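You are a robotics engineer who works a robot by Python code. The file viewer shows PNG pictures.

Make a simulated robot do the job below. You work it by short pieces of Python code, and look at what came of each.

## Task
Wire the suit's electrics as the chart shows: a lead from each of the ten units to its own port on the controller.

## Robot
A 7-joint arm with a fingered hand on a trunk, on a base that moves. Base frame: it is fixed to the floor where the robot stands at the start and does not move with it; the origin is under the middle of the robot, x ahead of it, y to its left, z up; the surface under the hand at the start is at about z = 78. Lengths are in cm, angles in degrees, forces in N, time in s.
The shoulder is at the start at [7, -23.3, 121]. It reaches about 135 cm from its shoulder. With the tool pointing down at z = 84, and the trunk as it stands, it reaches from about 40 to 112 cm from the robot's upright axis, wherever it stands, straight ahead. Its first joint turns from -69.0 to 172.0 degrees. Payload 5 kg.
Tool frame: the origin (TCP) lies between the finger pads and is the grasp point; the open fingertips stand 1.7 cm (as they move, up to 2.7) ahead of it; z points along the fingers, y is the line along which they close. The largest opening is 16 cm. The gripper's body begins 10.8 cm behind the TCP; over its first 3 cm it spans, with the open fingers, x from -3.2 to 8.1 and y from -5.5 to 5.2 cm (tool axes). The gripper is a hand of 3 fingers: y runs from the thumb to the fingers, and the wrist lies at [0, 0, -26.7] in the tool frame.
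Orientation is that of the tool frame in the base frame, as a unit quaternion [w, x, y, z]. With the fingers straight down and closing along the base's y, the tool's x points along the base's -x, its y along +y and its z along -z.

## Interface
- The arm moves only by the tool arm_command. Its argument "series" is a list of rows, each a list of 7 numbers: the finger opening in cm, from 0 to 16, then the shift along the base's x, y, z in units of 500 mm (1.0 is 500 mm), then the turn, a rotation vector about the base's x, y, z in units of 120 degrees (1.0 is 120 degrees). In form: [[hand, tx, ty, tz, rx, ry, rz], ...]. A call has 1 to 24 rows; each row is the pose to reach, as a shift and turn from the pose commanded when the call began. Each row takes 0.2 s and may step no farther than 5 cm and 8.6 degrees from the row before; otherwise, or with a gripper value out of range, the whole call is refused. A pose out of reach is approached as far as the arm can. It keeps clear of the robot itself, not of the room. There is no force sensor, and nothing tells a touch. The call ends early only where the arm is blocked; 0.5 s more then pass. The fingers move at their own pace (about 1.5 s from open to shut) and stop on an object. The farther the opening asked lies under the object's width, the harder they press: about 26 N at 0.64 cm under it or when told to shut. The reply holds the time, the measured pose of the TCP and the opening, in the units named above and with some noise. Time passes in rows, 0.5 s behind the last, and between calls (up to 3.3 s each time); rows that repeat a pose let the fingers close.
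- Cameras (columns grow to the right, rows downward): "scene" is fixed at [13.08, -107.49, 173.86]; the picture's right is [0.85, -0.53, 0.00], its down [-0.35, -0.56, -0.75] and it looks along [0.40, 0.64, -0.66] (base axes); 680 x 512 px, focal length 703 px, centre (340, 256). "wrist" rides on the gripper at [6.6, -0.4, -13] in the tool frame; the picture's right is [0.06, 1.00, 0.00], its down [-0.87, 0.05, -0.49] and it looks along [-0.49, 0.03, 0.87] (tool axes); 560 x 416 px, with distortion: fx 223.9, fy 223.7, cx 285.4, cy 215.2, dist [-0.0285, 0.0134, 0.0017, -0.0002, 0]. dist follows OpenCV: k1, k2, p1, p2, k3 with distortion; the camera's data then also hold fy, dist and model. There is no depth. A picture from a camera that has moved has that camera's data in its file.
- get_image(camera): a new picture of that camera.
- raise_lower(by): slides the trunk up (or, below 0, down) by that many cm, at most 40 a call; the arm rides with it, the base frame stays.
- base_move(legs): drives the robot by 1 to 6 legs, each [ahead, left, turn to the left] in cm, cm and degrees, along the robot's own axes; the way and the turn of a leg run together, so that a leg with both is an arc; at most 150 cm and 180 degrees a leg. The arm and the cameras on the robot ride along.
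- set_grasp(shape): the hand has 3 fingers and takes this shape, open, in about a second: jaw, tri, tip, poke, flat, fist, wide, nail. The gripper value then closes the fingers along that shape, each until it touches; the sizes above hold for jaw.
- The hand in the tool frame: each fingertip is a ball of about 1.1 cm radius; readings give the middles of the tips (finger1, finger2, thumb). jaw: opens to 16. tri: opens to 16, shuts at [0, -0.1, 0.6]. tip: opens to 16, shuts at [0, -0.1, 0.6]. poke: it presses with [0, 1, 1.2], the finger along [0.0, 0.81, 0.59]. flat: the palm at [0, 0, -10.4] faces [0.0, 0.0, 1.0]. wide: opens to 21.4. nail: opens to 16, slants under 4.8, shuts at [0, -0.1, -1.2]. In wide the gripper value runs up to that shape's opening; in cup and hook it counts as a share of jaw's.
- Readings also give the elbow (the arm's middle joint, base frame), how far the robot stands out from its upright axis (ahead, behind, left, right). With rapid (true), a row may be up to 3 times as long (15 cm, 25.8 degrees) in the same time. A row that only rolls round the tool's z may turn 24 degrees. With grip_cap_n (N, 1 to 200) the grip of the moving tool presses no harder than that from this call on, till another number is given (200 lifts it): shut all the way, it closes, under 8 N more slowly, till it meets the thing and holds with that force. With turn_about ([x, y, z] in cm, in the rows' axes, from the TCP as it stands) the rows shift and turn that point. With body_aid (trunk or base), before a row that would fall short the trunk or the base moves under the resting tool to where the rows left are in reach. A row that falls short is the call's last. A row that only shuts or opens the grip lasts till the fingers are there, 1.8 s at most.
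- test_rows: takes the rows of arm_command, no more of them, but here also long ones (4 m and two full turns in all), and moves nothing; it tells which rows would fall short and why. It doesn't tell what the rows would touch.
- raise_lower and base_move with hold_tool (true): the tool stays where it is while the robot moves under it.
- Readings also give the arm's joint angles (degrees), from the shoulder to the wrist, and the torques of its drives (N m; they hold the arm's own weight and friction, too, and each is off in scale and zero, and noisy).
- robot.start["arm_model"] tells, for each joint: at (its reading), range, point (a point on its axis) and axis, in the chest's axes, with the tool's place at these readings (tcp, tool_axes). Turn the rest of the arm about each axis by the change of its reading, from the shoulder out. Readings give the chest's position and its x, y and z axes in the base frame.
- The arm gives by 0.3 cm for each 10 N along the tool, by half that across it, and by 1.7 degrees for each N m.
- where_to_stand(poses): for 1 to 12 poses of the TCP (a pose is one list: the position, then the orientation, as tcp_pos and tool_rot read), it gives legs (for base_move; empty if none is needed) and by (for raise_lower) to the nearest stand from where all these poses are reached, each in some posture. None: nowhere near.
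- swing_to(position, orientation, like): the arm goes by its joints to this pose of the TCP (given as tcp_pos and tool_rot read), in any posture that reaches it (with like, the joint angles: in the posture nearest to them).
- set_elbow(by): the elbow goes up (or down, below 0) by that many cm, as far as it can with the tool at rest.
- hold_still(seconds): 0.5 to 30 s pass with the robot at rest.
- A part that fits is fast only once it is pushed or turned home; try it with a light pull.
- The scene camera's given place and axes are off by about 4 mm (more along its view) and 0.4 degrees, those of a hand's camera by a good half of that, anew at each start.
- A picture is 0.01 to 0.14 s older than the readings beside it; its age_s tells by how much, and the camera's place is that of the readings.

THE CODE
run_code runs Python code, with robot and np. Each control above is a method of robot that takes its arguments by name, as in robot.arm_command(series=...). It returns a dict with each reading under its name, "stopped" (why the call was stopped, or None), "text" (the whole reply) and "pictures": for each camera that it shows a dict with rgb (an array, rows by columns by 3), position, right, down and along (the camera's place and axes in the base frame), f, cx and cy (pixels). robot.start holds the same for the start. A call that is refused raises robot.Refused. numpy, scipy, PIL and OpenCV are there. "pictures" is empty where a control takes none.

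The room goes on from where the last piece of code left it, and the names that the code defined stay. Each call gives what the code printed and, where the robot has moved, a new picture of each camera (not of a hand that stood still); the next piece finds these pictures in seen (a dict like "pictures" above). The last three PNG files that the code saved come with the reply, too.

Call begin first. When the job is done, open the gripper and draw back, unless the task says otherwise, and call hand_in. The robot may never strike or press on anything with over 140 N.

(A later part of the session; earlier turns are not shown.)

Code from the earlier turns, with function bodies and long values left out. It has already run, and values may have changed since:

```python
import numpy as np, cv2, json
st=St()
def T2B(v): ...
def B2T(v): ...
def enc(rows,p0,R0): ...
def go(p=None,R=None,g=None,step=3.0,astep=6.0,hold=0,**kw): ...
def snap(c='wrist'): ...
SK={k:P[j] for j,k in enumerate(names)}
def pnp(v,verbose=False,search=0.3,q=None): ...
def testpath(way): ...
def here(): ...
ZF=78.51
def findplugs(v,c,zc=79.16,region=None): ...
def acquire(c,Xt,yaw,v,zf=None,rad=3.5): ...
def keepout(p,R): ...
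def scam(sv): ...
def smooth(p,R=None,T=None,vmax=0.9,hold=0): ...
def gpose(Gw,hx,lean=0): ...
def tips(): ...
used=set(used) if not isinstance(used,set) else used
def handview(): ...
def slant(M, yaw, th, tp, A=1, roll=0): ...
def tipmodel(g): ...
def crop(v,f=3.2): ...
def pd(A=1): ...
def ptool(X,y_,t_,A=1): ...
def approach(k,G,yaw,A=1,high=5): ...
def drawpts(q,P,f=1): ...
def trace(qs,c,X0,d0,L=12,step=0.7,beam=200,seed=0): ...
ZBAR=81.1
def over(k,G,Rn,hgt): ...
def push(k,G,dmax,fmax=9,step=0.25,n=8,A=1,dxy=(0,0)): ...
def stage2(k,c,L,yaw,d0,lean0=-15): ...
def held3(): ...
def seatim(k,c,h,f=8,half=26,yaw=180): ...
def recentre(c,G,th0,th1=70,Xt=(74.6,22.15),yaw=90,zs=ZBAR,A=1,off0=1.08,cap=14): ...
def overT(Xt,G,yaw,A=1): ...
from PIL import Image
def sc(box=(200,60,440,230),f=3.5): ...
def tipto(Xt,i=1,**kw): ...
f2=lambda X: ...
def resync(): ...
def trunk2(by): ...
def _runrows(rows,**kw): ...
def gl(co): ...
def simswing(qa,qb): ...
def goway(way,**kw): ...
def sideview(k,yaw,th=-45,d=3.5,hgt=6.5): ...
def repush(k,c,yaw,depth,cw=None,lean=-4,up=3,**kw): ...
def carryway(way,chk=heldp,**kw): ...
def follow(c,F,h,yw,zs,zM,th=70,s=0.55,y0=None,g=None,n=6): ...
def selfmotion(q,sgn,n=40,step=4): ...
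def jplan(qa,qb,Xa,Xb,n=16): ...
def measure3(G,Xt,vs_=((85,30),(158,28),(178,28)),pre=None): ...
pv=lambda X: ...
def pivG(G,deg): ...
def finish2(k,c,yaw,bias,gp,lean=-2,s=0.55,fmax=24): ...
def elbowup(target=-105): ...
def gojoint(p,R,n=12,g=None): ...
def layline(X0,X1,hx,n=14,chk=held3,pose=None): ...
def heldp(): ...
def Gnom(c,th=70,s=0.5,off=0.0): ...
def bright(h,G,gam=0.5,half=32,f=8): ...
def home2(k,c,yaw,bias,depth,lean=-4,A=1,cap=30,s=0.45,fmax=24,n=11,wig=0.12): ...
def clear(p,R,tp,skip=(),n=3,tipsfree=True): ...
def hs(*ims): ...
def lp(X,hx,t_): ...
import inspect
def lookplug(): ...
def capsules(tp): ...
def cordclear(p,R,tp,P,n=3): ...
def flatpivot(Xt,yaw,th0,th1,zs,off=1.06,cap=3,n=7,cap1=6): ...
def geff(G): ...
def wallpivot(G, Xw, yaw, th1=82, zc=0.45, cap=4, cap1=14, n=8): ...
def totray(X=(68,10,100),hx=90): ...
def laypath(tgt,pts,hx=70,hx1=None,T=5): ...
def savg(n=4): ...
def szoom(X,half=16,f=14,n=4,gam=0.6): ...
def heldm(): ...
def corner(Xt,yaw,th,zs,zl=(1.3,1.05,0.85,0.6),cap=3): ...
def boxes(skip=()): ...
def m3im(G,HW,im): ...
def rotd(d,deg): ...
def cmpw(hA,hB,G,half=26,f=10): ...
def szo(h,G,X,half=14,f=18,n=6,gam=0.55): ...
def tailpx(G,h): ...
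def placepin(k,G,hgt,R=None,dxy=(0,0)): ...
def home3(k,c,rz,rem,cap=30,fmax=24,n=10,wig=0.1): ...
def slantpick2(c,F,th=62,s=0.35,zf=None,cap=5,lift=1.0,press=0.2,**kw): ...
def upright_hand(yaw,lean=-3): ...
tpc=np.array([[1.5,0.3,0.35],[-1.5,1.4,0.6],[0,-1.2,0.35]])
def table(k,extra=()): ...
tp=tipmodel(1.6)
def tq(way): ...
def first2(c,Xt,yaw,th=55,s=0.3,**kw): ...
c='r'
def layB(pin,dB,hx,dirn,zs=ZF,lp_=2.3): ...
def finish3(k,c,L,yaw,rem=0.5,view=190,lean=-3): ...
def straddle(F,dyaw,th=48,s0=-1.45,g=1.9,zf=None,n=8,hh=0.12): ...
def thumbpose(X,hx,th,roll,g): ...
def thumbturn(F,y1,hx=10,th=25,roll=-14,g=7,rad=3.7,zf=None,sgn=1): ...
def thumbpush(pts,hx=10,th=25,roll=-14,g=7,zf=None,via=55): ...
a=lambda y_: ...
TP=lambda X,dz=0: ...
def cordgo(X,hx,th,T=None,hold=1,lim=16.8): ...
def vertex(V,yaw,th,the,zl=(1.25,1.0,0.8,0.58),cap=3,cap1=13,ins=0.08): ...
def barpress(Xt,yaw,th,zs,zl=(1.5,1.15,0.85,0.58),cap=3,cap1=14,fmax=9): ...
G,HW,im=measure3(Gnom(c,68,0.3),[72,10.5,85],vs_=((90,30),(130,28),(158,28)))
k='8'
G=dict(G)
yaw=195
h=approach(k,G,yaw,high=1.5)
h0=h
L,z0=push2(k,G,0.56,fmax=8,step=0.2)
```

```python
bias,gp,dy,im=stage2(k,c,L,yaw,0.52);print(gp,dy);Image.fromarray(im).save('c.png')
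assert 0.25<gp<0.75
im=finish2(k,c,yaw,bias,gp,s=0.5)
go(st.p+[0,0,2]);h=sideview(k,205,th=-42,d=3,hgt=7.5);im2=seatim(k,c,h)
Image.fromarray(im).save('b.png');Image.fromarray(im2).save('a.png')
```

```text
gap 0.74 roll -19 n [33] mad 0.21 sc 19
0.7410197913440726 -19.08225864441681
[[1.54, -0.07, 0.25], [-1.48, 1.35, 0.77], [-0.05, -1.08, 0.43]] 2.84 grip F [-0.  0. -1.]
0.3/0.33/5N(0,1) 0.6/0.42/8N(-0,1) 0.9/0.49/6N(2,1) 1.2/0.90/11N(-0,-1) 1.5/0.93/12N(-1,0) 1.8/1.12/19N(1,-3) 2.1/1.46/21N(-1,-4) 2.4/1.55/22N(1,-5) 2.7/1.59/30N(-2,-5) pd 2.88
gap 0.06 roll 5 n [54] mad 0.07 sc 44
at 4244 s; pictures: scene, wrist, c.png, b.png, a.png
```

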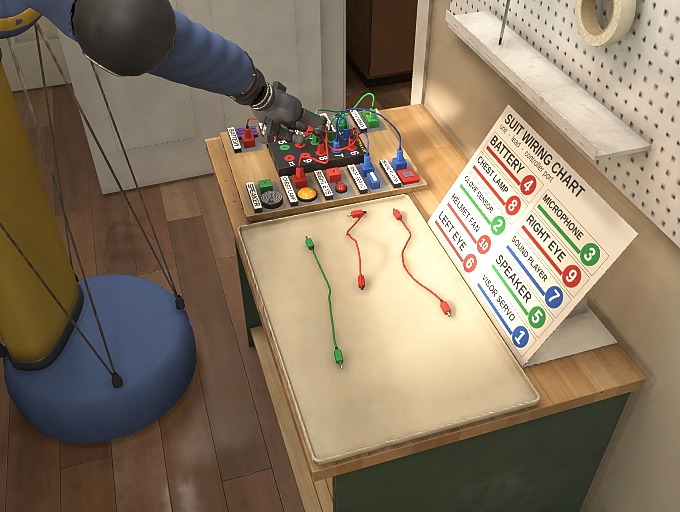

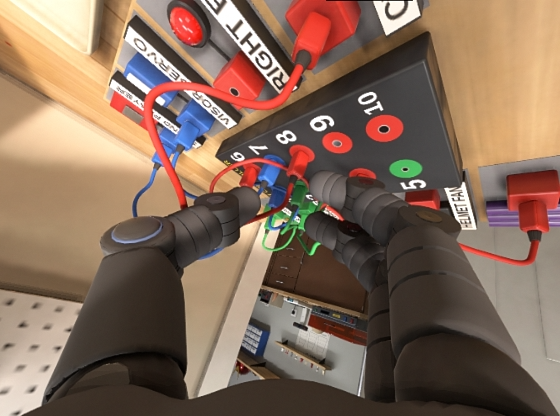

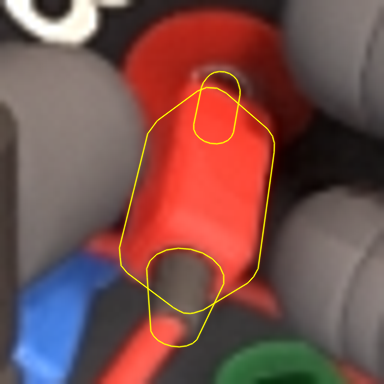

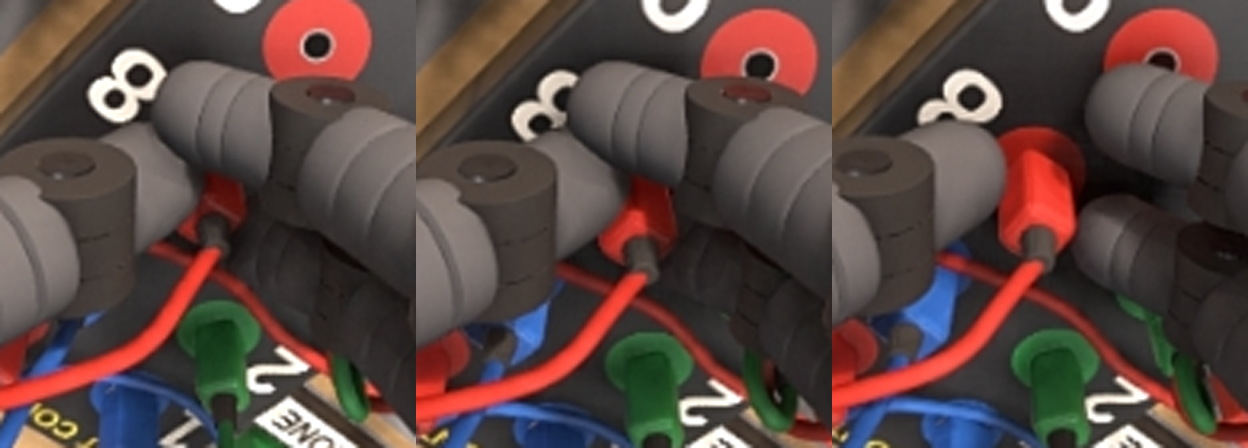

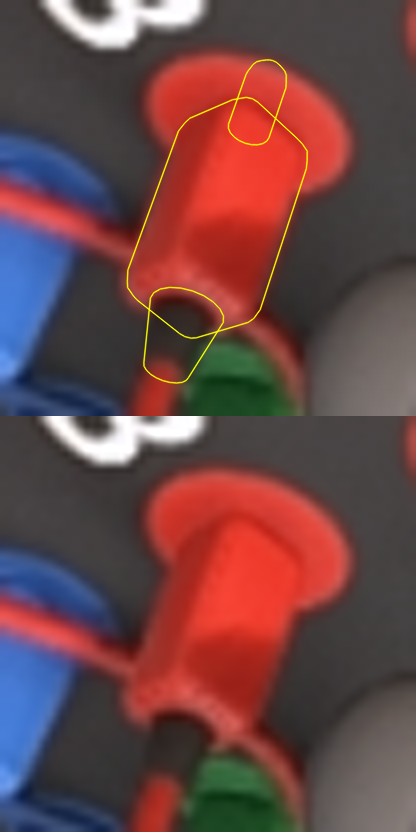

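```python
go(st.p+[0,0,5]);goway([gpose(T2B([70,30,101]),180),gpose(T2B([73,12,98]),170)],g=2.2)
def tq2(way):
    for p,R in way:
        k_=keepout(p,R)
        if k_: return k_[0]
    return 'ok' if robot.test_rows(series=enc([(p,R,st.g) for p,R in way],st.p,st.R))['text'].startswith('every row') else '--'
for x in (70,74,78):
    out=[]
    for yw in (255,270,285):
        for th in (40,50):
            M=T2B([x,9.5,79.6]);out.append('%d/%d:%s'%(yw,th,tq2([slant(M+[0,0,10],220,5,tp),slant(M+[0,0,8],yw,10,tp),slant(M+[0,0,6],yw,th,tp),slant(M,yw,th,tp)])))
    print(x,' '.join(out))
used.add('9')
for th in (35,42,50):
    M=T2B([74.55,22.3,ZBAR+0.58]);print(th,clear(*slant(M,270,th,tpc),tpc),tq2([slant(M+[0,0,10],220,5,tp),slant(M+[0,0,6],270,th,tp),slant(M,270,th,tp)]))
used.discard('9')
print(clear(*slant(T2B([87.5,12.6,79.6]),93,55,tp),tp))
```

```text
70 255/40:ok 255/50:ok 270/40:ok 270/50:ok 285/40:ok 285/50:ok
74 255/40:ok 255/50:ok 270/40:ok 270/50:ok 285/40:ok 285/50:ok
78 255/40:ok 255/50:ok 270/40:ok 270/50:ok 285/40:ok 285/50:ok
35 [(-0.33, 'thtip', 'bar74'), (-0.26, 'f2tip', 'bar74'), (0.25, 'f2tip', 'lamp')] ok
42 [(-0.33, 'thtip', 'bar74'), (-0.26, 'f2tip', 'bar74'), (0.23, 'f2tip', 'lamp')] ok
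50 [(-0.33, 'thtip', 'bar74'), (-0.26, 'f2tip', 'bar74'), (0.21, 'f2tip', 'lamp')] ok
[(-0.12, 'f2j', 'rimF'), (-0.12, 'f2tip', 'rimF'), (0.03, 'f2mid', 'rimF')]
at 4249 s; pictures: scene, wrist
```

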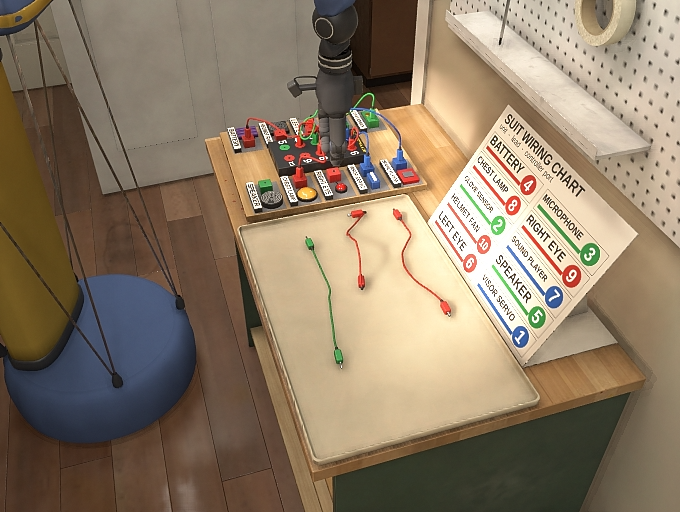

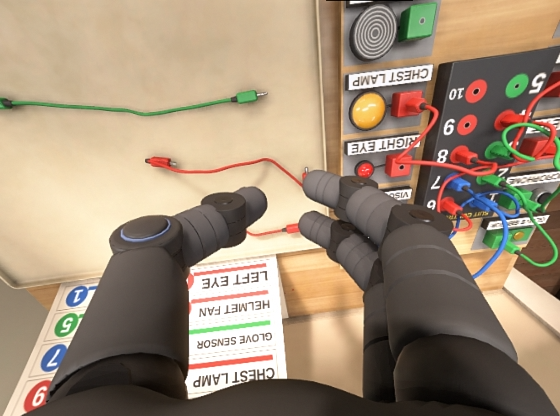

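```python
import inspect
v=here()
sv=scam(snap('scene'))
Image.fromarray(cv2.resize(sv['rgb'],None,fx=2,fy=2,interpolation=cv2.INTER_CUBIC)).save('a.png')
Image.fromarray(cv2.resize(v['rgb'],None,fx=2,fy=2,interpolation=cv2.INTER_CUBIC)).save('b.png')
```

```text
at 4249 s; pictures: scene, wrist, a.png, b.png
```

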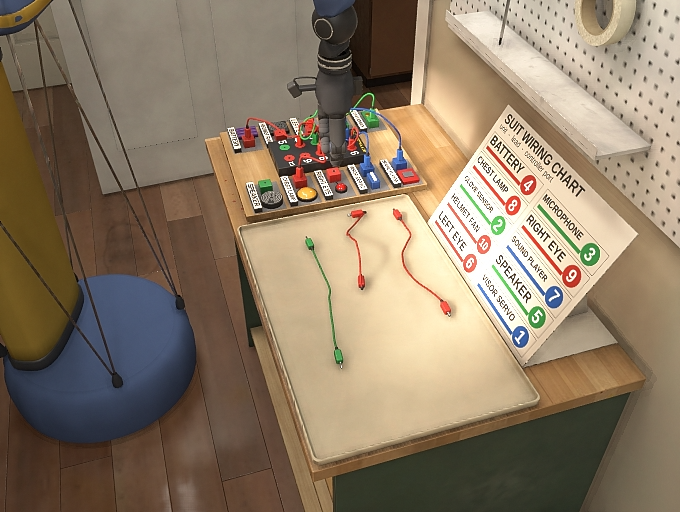

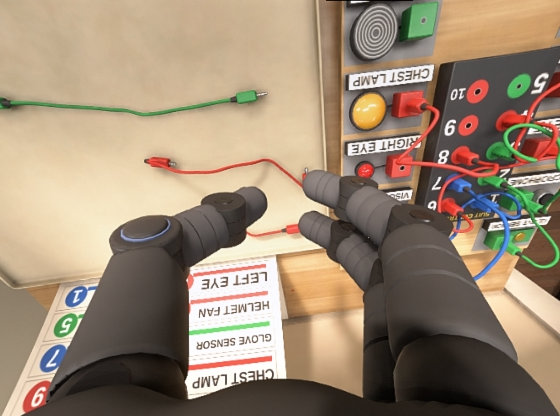

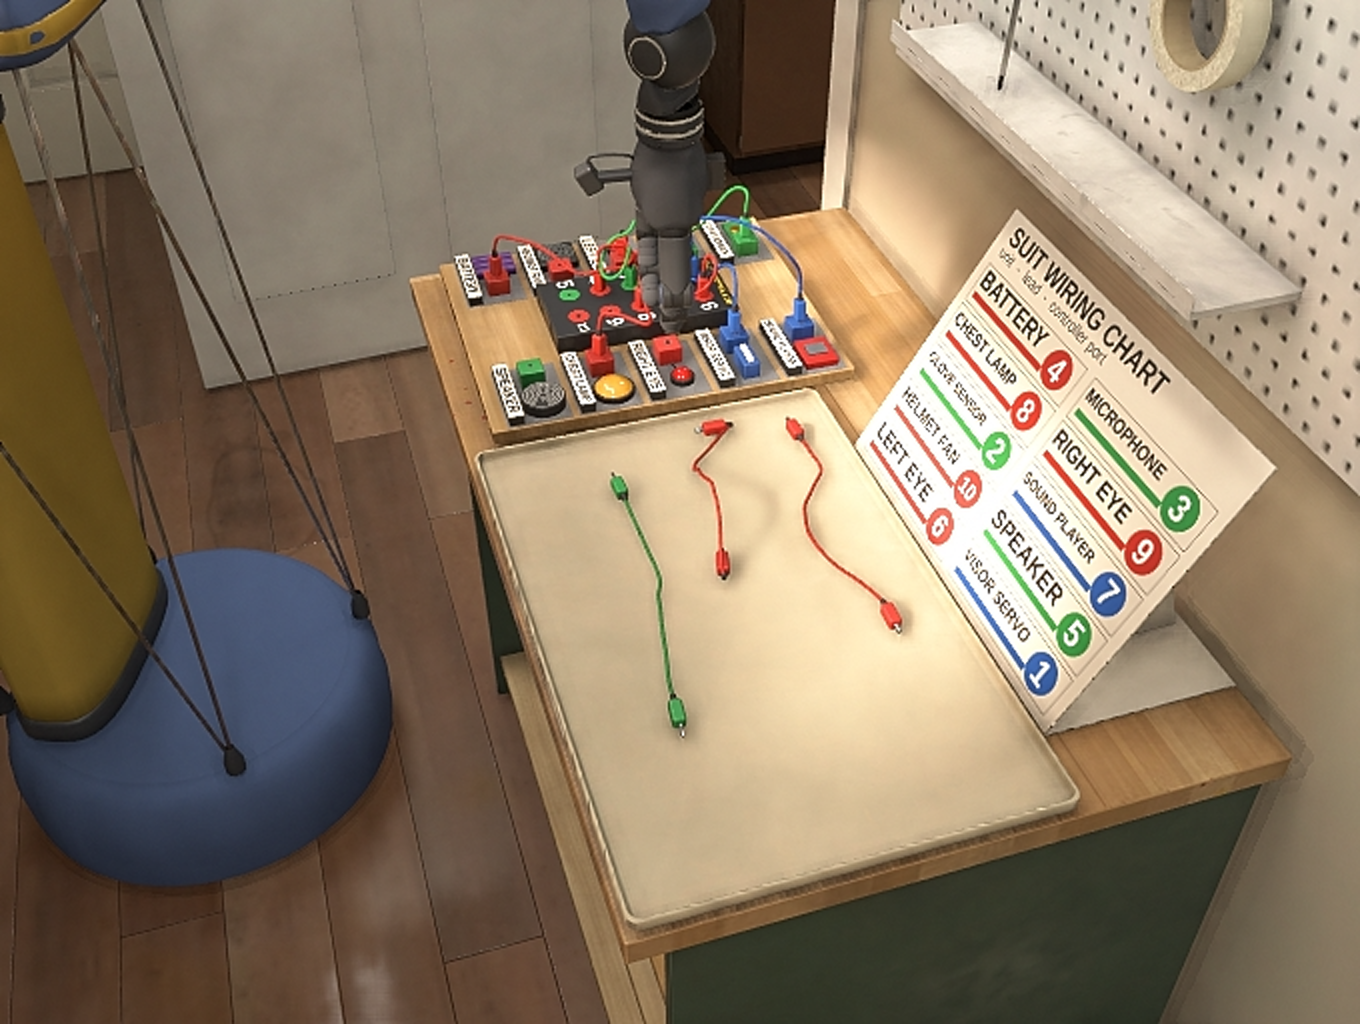

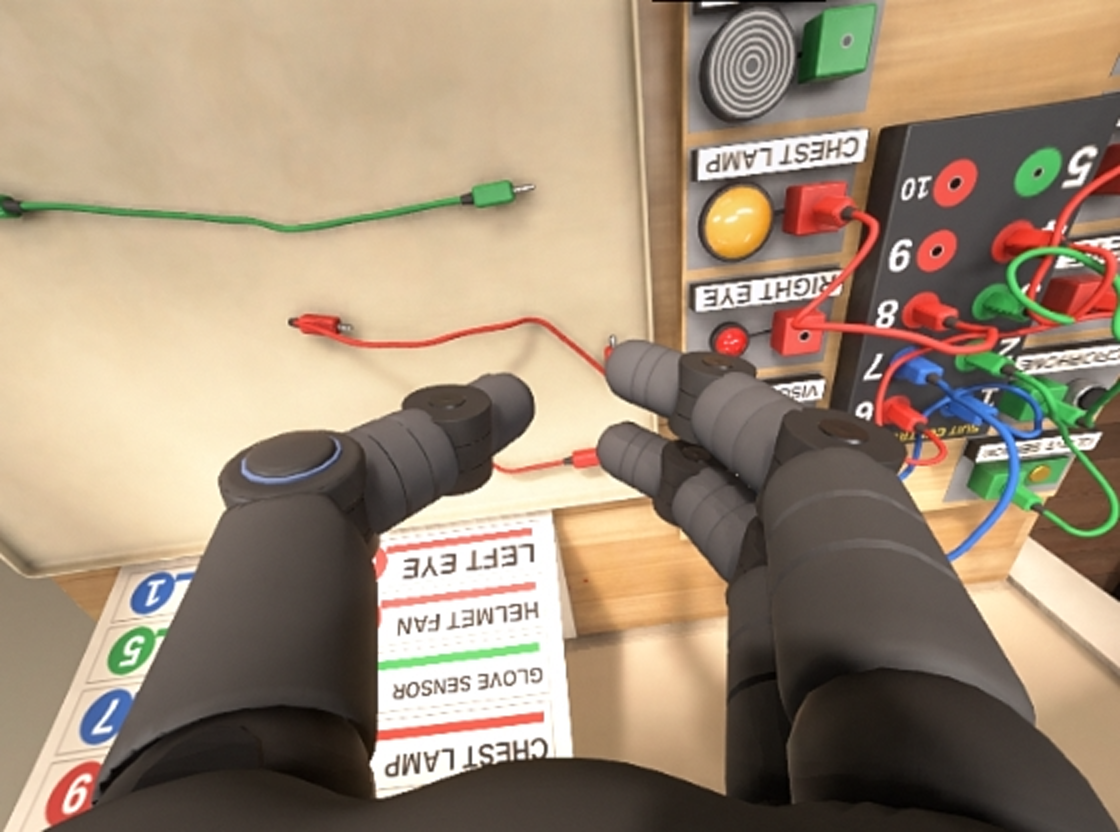

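```python
goway([gpose(T2B([80,4,93]),170)],g=2.2,hold=1);h=handview();q1=h['q'];sv=scam(snap('scene'))
Image.fromarray(cv2.resize(q1['rgb'],None,fx=2,fy=2,interpolation=cv2.INTER_CUBIC)).save('a.png')
```

```text
at 4251 s; pictures: scene, wrist, a.png
```

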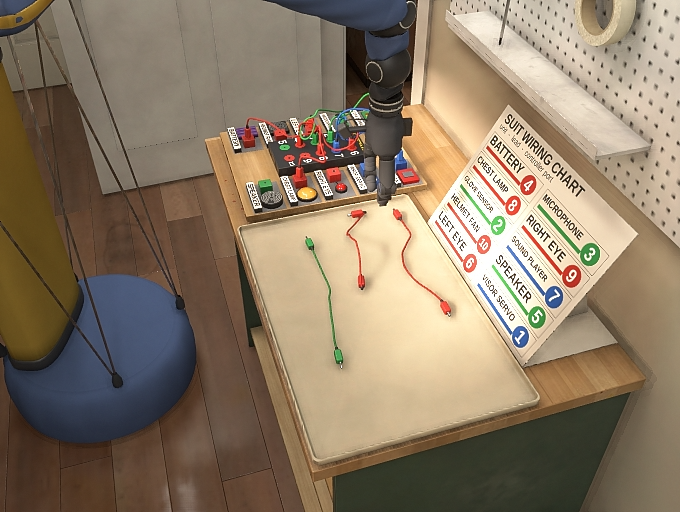

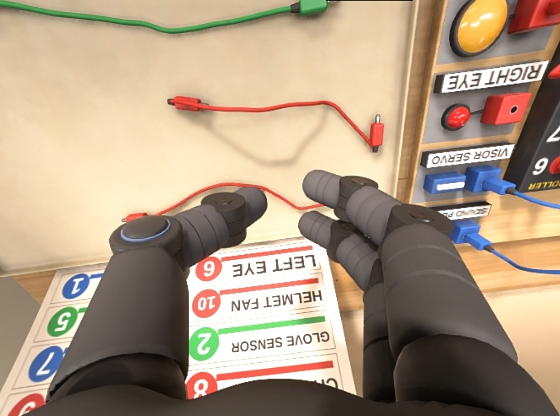

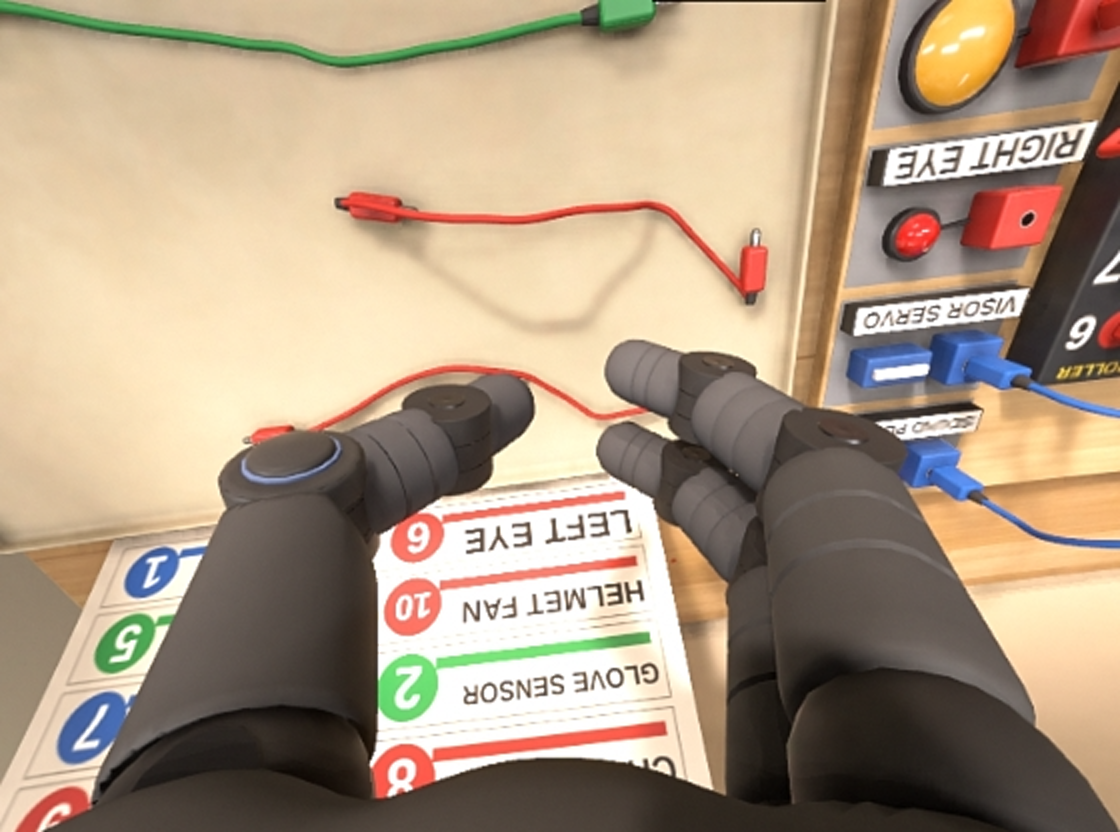

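```python
qv=pnp(v)[0]
Fn=acquire('r',np.array([79.05,15.4]),170,h['v'])
tail=Fn['p']-Fn['R'][:,2]*1.55
P=trace([q1,qv,sv],'r',tail,T2B([-0.65,-0.7,0.1]),L=26,beam=300)
print(np.round([B2T(p_) for p_ in P[::2]],1))
Image.fromarray(np.vstack([drawpts(q1,P,2)[:500],drawpts(qv,P,2)[100:600]])).save('a.png')
Image.fromarray(drawpts(sv,P,3)[560:950,900:1400]).save('b.png')
```

```text
c [79.168 15.722 79.149] yaw 179.5 pitch -0.4 roll 0.1 n [82] mad 0.05
[[80.6 15.5 79.3]
 [79.7 14.5 78.9]
 [78.7 13.6 78.7]
 [77.7 12.6 78.7]
 [76.6 11.7 78.7]
 [75.6 10.7 78.9]
 [75.1  9.5 79.4]
 [75.   8.3 80.1]
 [74.9  7.1 80.7]
 [74.8  5.9 81.4]
 [74.8  4.6 81.9]
 [74.9  3.3 82.4]
 [74.8  1.9 82.6]
 [74.6  0.5 82.6]
 [74.4 -0.9 82.4]
 [74.2 -2.2 82. ]
 [73.9 -3.4 81.5]
 [73.5 -4.6 80.8]
 [73.2 -5.8 80.2]]
at 4251 s; pictures: a.png, b.png
```

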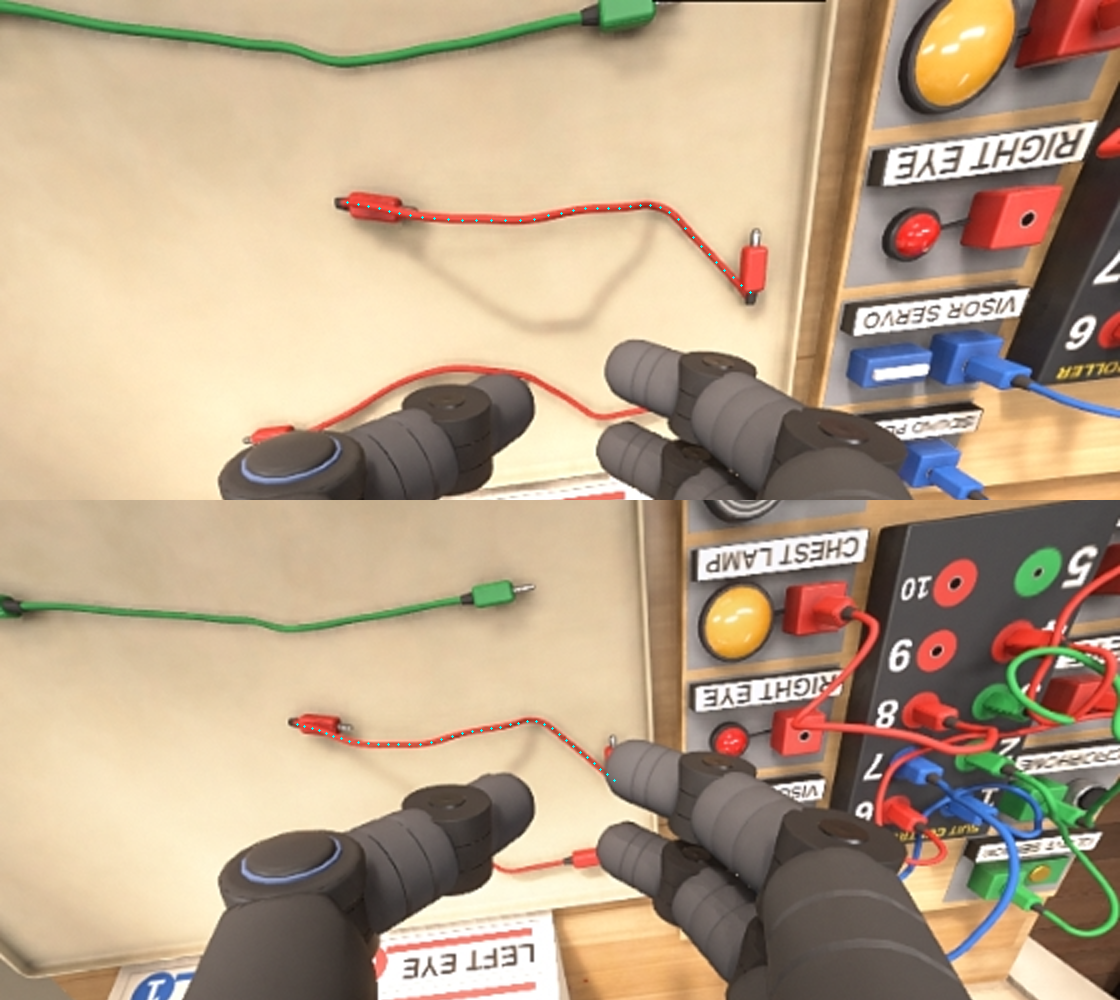

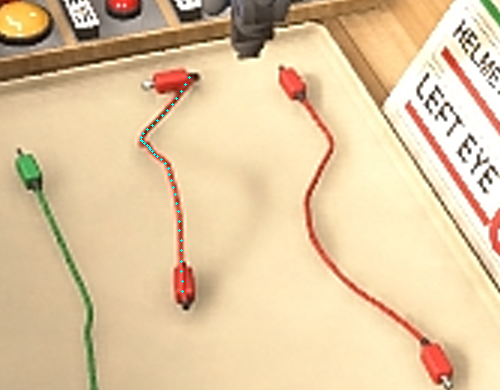

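```python
X=[74.87,6.3,81.2]
p,R=lp(X,90,-12);print(clear(p,R,tipmodel(1.6)))
goway([gpose(T2B([76,4,92]),130),(p+[0,0,5],R)],g=1.8);go(p+[0,0,1.8],hold=1,step=1.5);h=handview();b=h['pt']-st.p;print(b.round(2))
go(p-b-[0,0,0.05],step=0.8,hold=1);L=[here()]
go(g=0,hold=4,grip_cap_n=4);L.append(here());print(tips(),pd())
Image.fromarray(hs(*[crop(v) for v in L])).save('a.png')
```

```text
[(3.05, 'f1j', 'tray'), (3.15, 'thj', 'tray'), (3.2, 'f1mid', 'tray')]
[ 0.05 -0.15  0.04]
[[1.5, 0.82, 0.69], [-1.5, 0.76, 0.65], [0.02, -0.98, 0.56]] 2.3121634890292686
at 4261 s; pictures: scene, wrist, a.png
```

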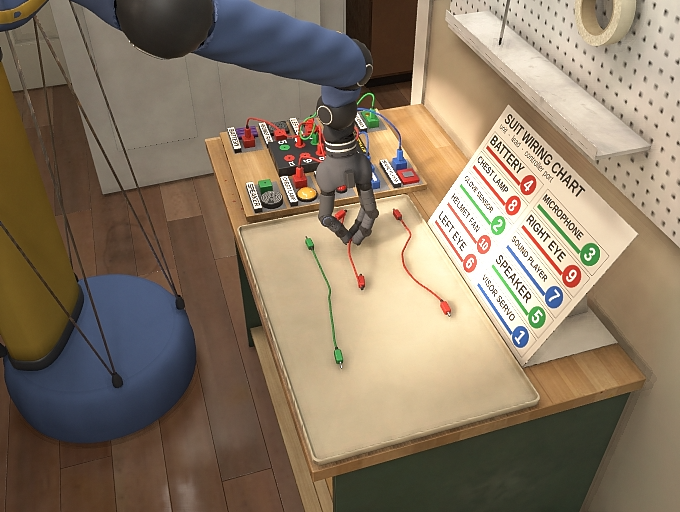

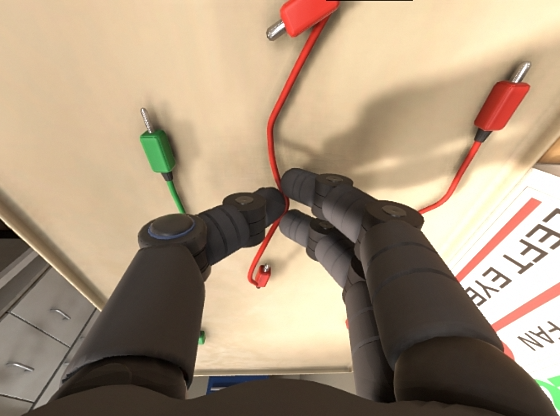

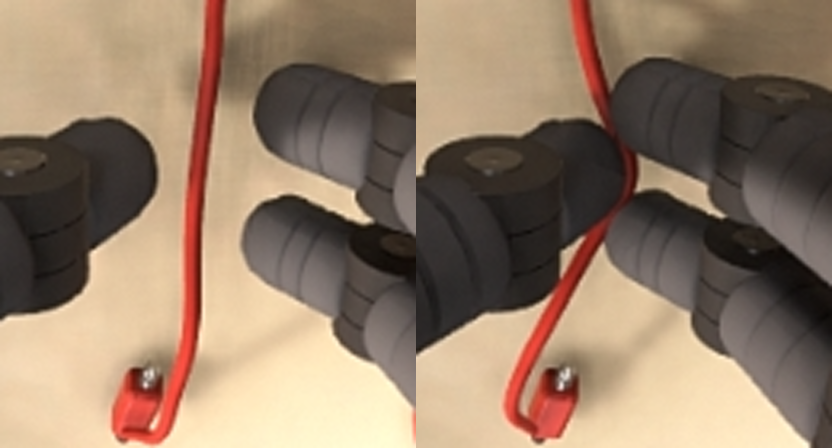

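```python
way=[lp([77,-2,81.2],90,-5),lp([77.5,-12,81.0],90,0)]
assert testpath(way)
smooth(*way[0]);smooth(*way[1],hold=1);print(pd())
```

```text
2.3121634890292686
at 4268 s; pictures: scene, wrist
```

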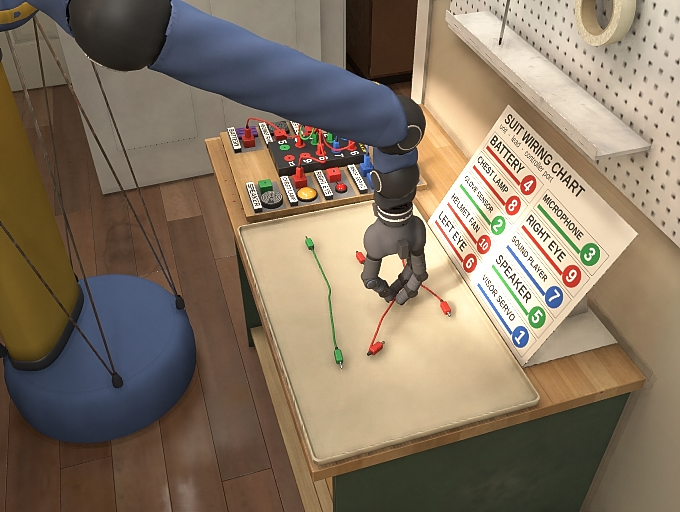

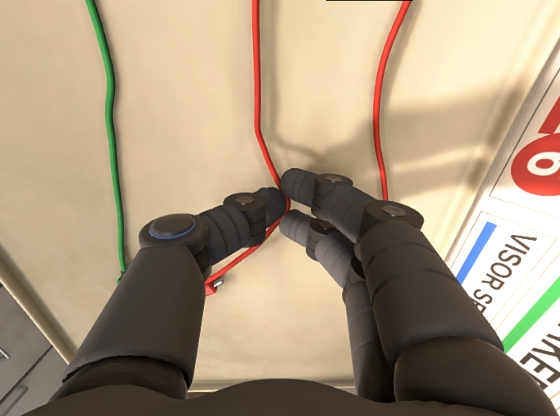

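```python
go(g=2.2,hold=3);go(st.p+[0,0,5],step=1.5)
goway([gpose(T2B([76.5,-3,89]),95)],hold=1);v=here()
print([(np.round(a,1),round(b)) for a,b in findplugs(v,'r',ZF+0.6,(76,1,8))])
```

```text
[(array([75.6,  1.4]), 97)]
at 4273 s; pictures: scene, wrist
```

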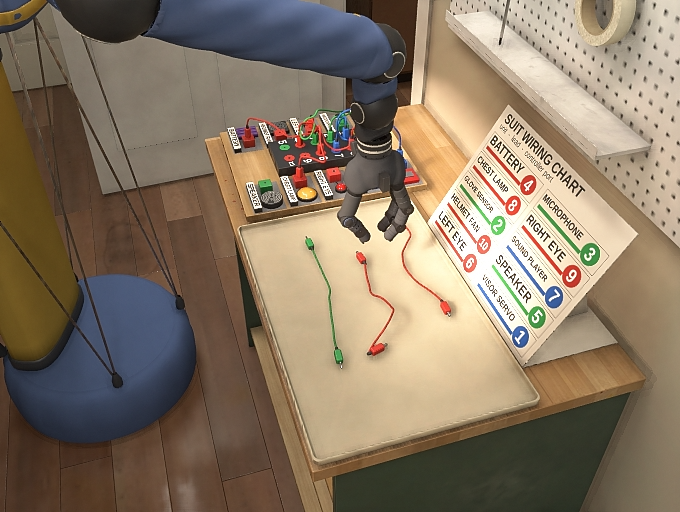

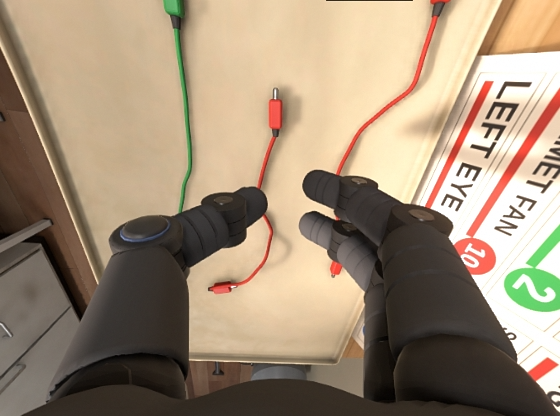

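```python
c='r'
G=first2(c,[75.6,1.4],97,th=55,s=0.3,cap=6,press=0.15)
```

```text
c [75.59   1.499 79.153] yaw 97.6 pitch 0.1 roll 0.3 n [122] mad 0.06
[(0.31, 'thj', 'tray'), (0.46, 'thmid', 'tray'), (1.37, 'f2j', 'tray')]
c [75.632  1.424 79.139] yaw 97.1 pitch -0.4 roll -0.7 n [107] mad 0.06
c [75.655  1.486 79.15 ] yaw 97.1 pitch 0.3 roll 0.4 n [105] mad 0.07
F [-1.  -0.3  7.2] h [3.06 1.06 1.11] [[1.51, 1.16, 0.59], [-1.44, 1.51, 0.63], [-0.04, -1.31, 0.35]] 3.16
[[1.52, 1.16, 0.62], [-1.46, 1.36, 0.54], [-0.02, -1.46, 0.43]] 3.17 th_eff 55 yaw 1 s 0.34 off -0.39
at 4291 s; pictures: scene, wrist, b.png
```

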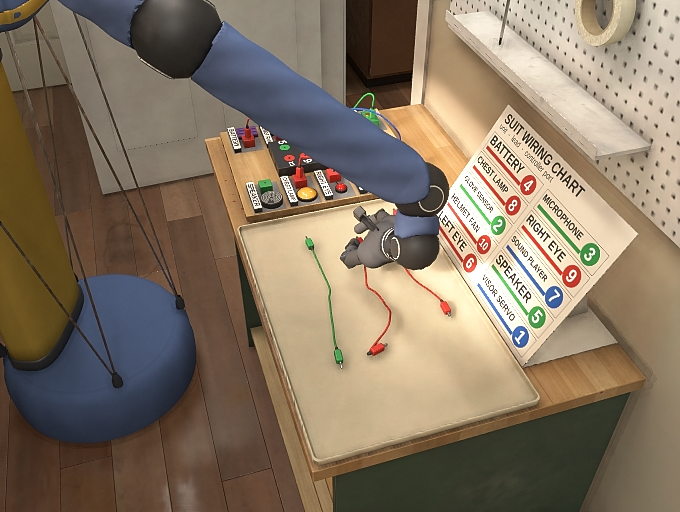

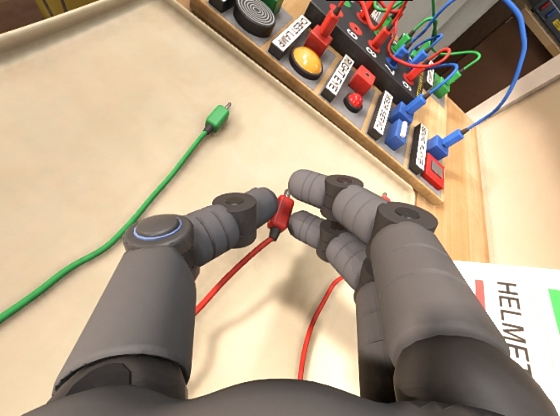

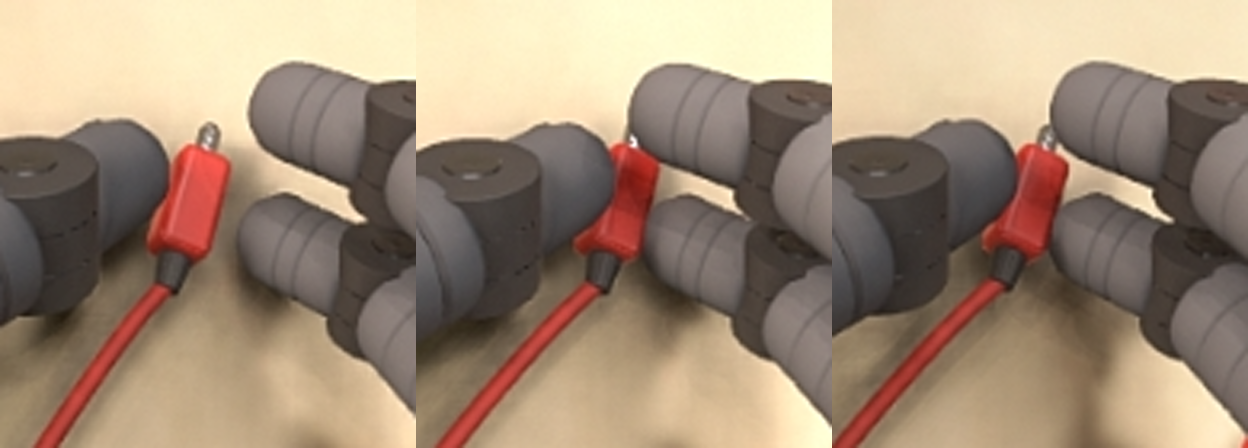

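```python
G,im=recentre(c,G,55,68);print(geff(G));Image.fromarray(im).save('a.png')
```

```text
F [ 0.1 -0.5  1.1] tips h [2.88 0.61 0.6 ] 3.17
c [74.667 22.475 81.734] yaw 87.8 pitch 0.2 roll 0.0 n [33] mad 0.17
c [-0.6   0.1   0.89] ax [0.34 0.18 0.92] phi 20 x [ 0.47 -0.88  0.  ] tip [0.08 0.46 2.76] n [33] mad 0.17
[[1.57, 0.65, 0.47], [-1.53, 1.32, 0.54], [0.0, -1.33, 0.39]] 3.06
th_eff 68 yaw 2 s 0.47 off 0.02
at 4302 s; pictures: scene, wrist, a.png
```

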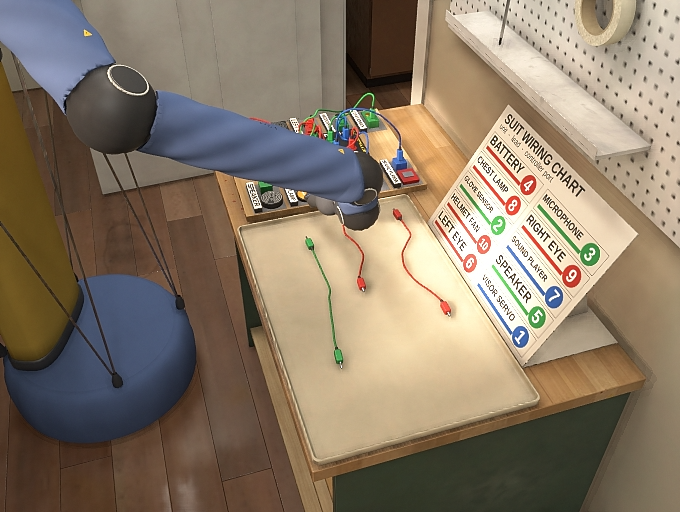

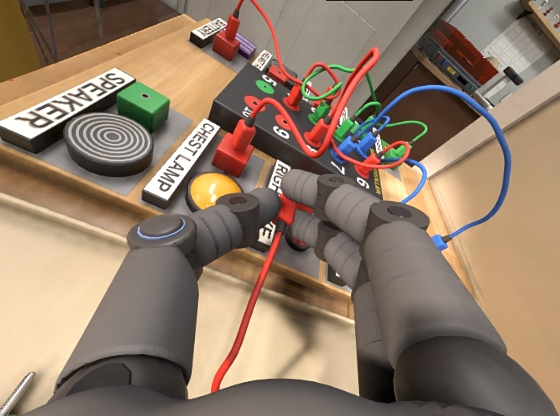

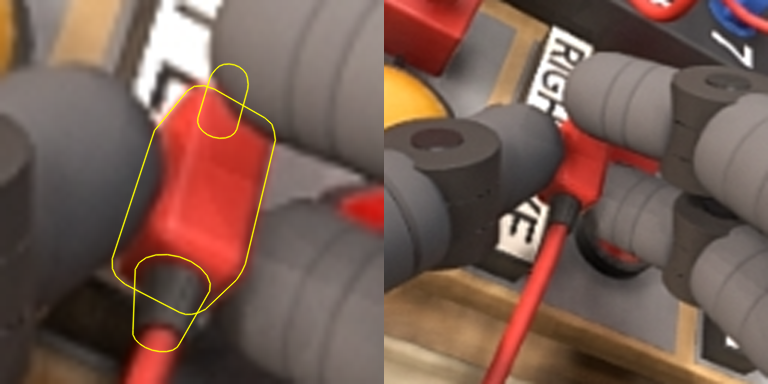

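```python
carryway([ptool([72,14,87],92,40)])
G,HW,im=measure3(G,[70.5,10.5,85.5],vs_=((95,30),(130,28),(158,28)));print(geff(G));Image.fromarray(m3im(G,HW,im)).save('a.png')
```

```text
[[1.46, 0.62, 0.52], [-1.49, 1.3, 0.66], [0.0, -1.27, 0.47]]
[[1.46, 0.62, 0.52], [-1.56, 1.28, 0.61], [0.0, -1.27, 0.47]]
[[1.46, 0.62, 0.52], [-1.56, 1.28, 0.61], [0.0, -1.27, 0.47]]
c [-0.63  0.15  1.07] ax [0.37 0.2  0.91] phi 22 x [ 0.53 -0.85 -0.03] tip [0.12 0.54 2.91] n [59, 34, 26, 27] mad 0.13
c [-0.63  0.15  1.07] ax [0.37 0.2  0.91] phi 22 x [ 0.53 -0.85 -0.03] tip [0.13 0.55 2.91] n [59, 34, 27, 27] mad 0.12
pin offsets [(np.float64(-0.07), 58), (np.float64(-0.02), 107), (np.float64(-0.07), 101)]
pinfix c [-0.59  0.13  1.06] ax [0.38 0.19 0.9 ] phi 23 x [ 0.53 -0.85 -0.04] tip [0.18 0.53 2.89] n [59, 34, 27, 27] mad 0.12
th_eff 65 yaw 0 s 0.57 off -0.01
at 4313 s; pictures: scene, wrist, a.png
```

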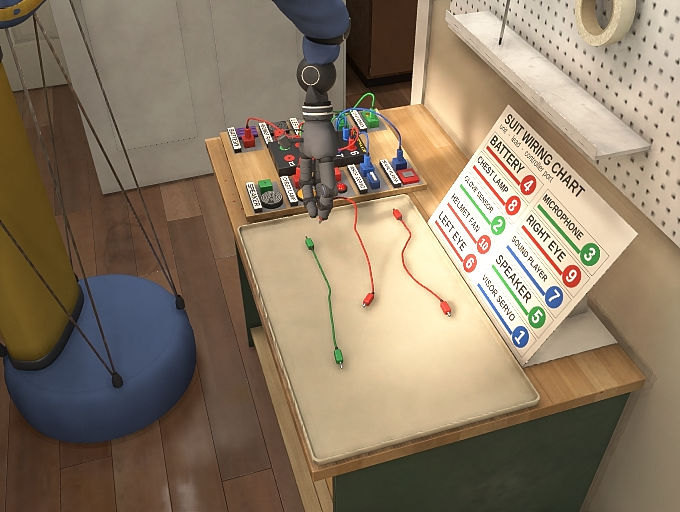

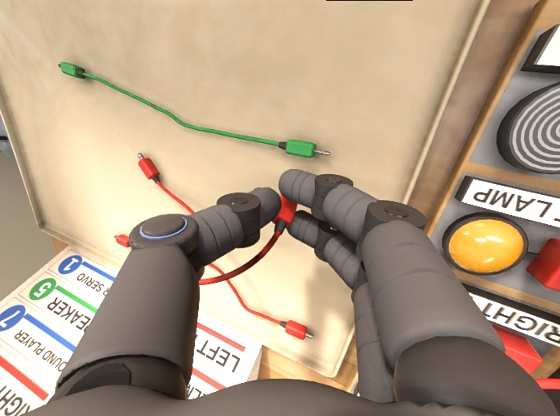

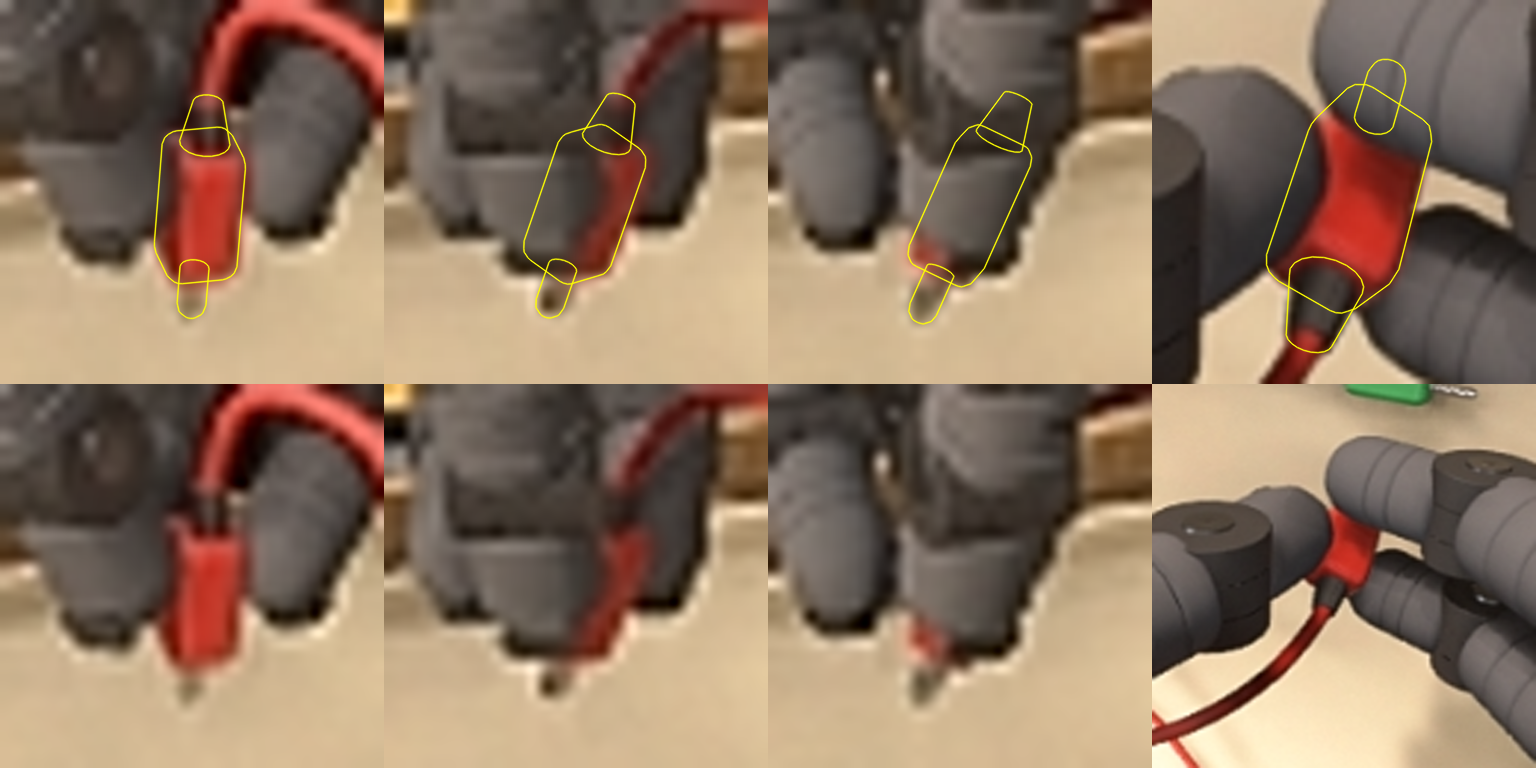

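```python
tp=np.array(tips())
for yw in (90,110,120,130,140,150,170,185,195,205):
    Rn=ptool([0,0,0],yw,0)[1];p,R=over('9',G,Rn,-0.6)
    print(yw,clear(p,R,tp,skip=('9',)),testpath([(p+[0,0,3],R)]))
```

```text
90 [(-0.91, 'f1j', 'plug_4'), (-0.76, 'f1mid', 'plug_4'), (-0.66, 'f1tip', 'plug_4')] True
110 [(-1.05, 'f1j', 'plug_4'), (-1.02, 'f1mid', 'rel_4'), (-0.9, 'f1mid', 'plug_4')] True
120 [(-0.83, 'f1j', 'plug_4'), (-0.68, 'f1mid', 'plug_4'), (-0.62, 'f1mid', 'rel_4')] True
130 [(-0.24, 'f1j', 'plug_4'), (-0.09, 'f1mid', 'plug_4'), (0.01, 'f1tip', 'plug_4')] True
140 [(-0.19, 'f2mid', 'rel_4'), (-0.05, 'f2j', 'plug_4'), (-0.02, 'f2j', 'rel_4')] True
150 [(-0.27, 'f2mid', 'rel_4'), (-0.17, 'f2j', 'rel_4'), (-0.1, 'f2j', 'plug_4')] True
170 [(0.0, 'f2j', 'plug_4'), (0.09, 'f2j', 'rel_4'), (0.15, 'f2mid', 'plug_4')] True
185 [(0.19, 'f1tip', 'ctrl'), (0.53, 'f2j', 'plug_4'), (0.68, 'f2mid', 'plug_4')] True
195 [(0.19, 'f1tip', 'ctrl'), (1.02, 'f2j', 'plug_4'), (1.04, 'f2tip', 'plug_4')] True
205 [(0.19, 'f1tip', 'ctrl'), (1.14, 'f2tip', 'ctrl'), (1.16, 'thtip', 'ctrl')] True
at 4313 s; pictures: scene, wrist
```

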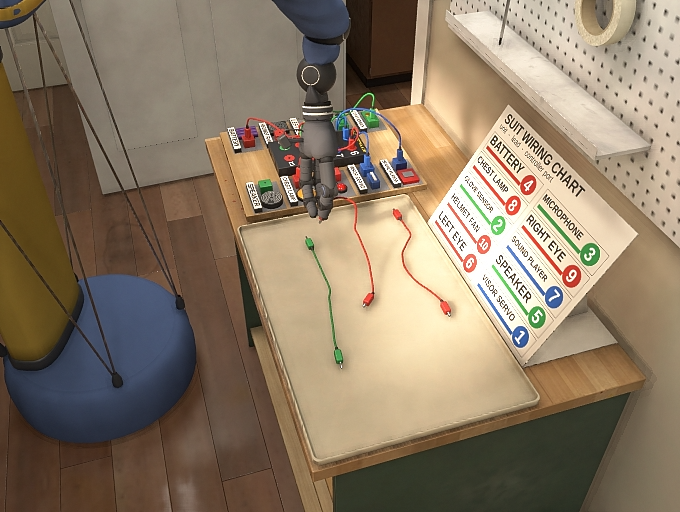

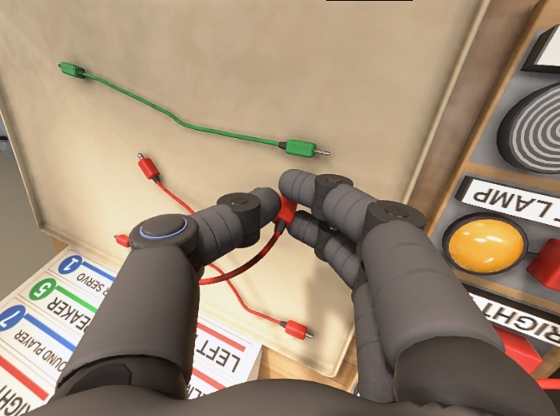

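```python
carryway([overT([71.5,16,88],G,175),overT([72,24,90.3],G,192)],step=1.3,astep=4)
h=handview();print(tips());Image.fromarray(cmpw(HW[-1],h,G,28,9)).save('a.png')
```

```text
[[1.45, 0.61, 0.51], [-1.54, 1.34, 0.83], [0.0, -1.18, 0.53]]
at 4319 s; pictures: scene, wrist, a.png
```

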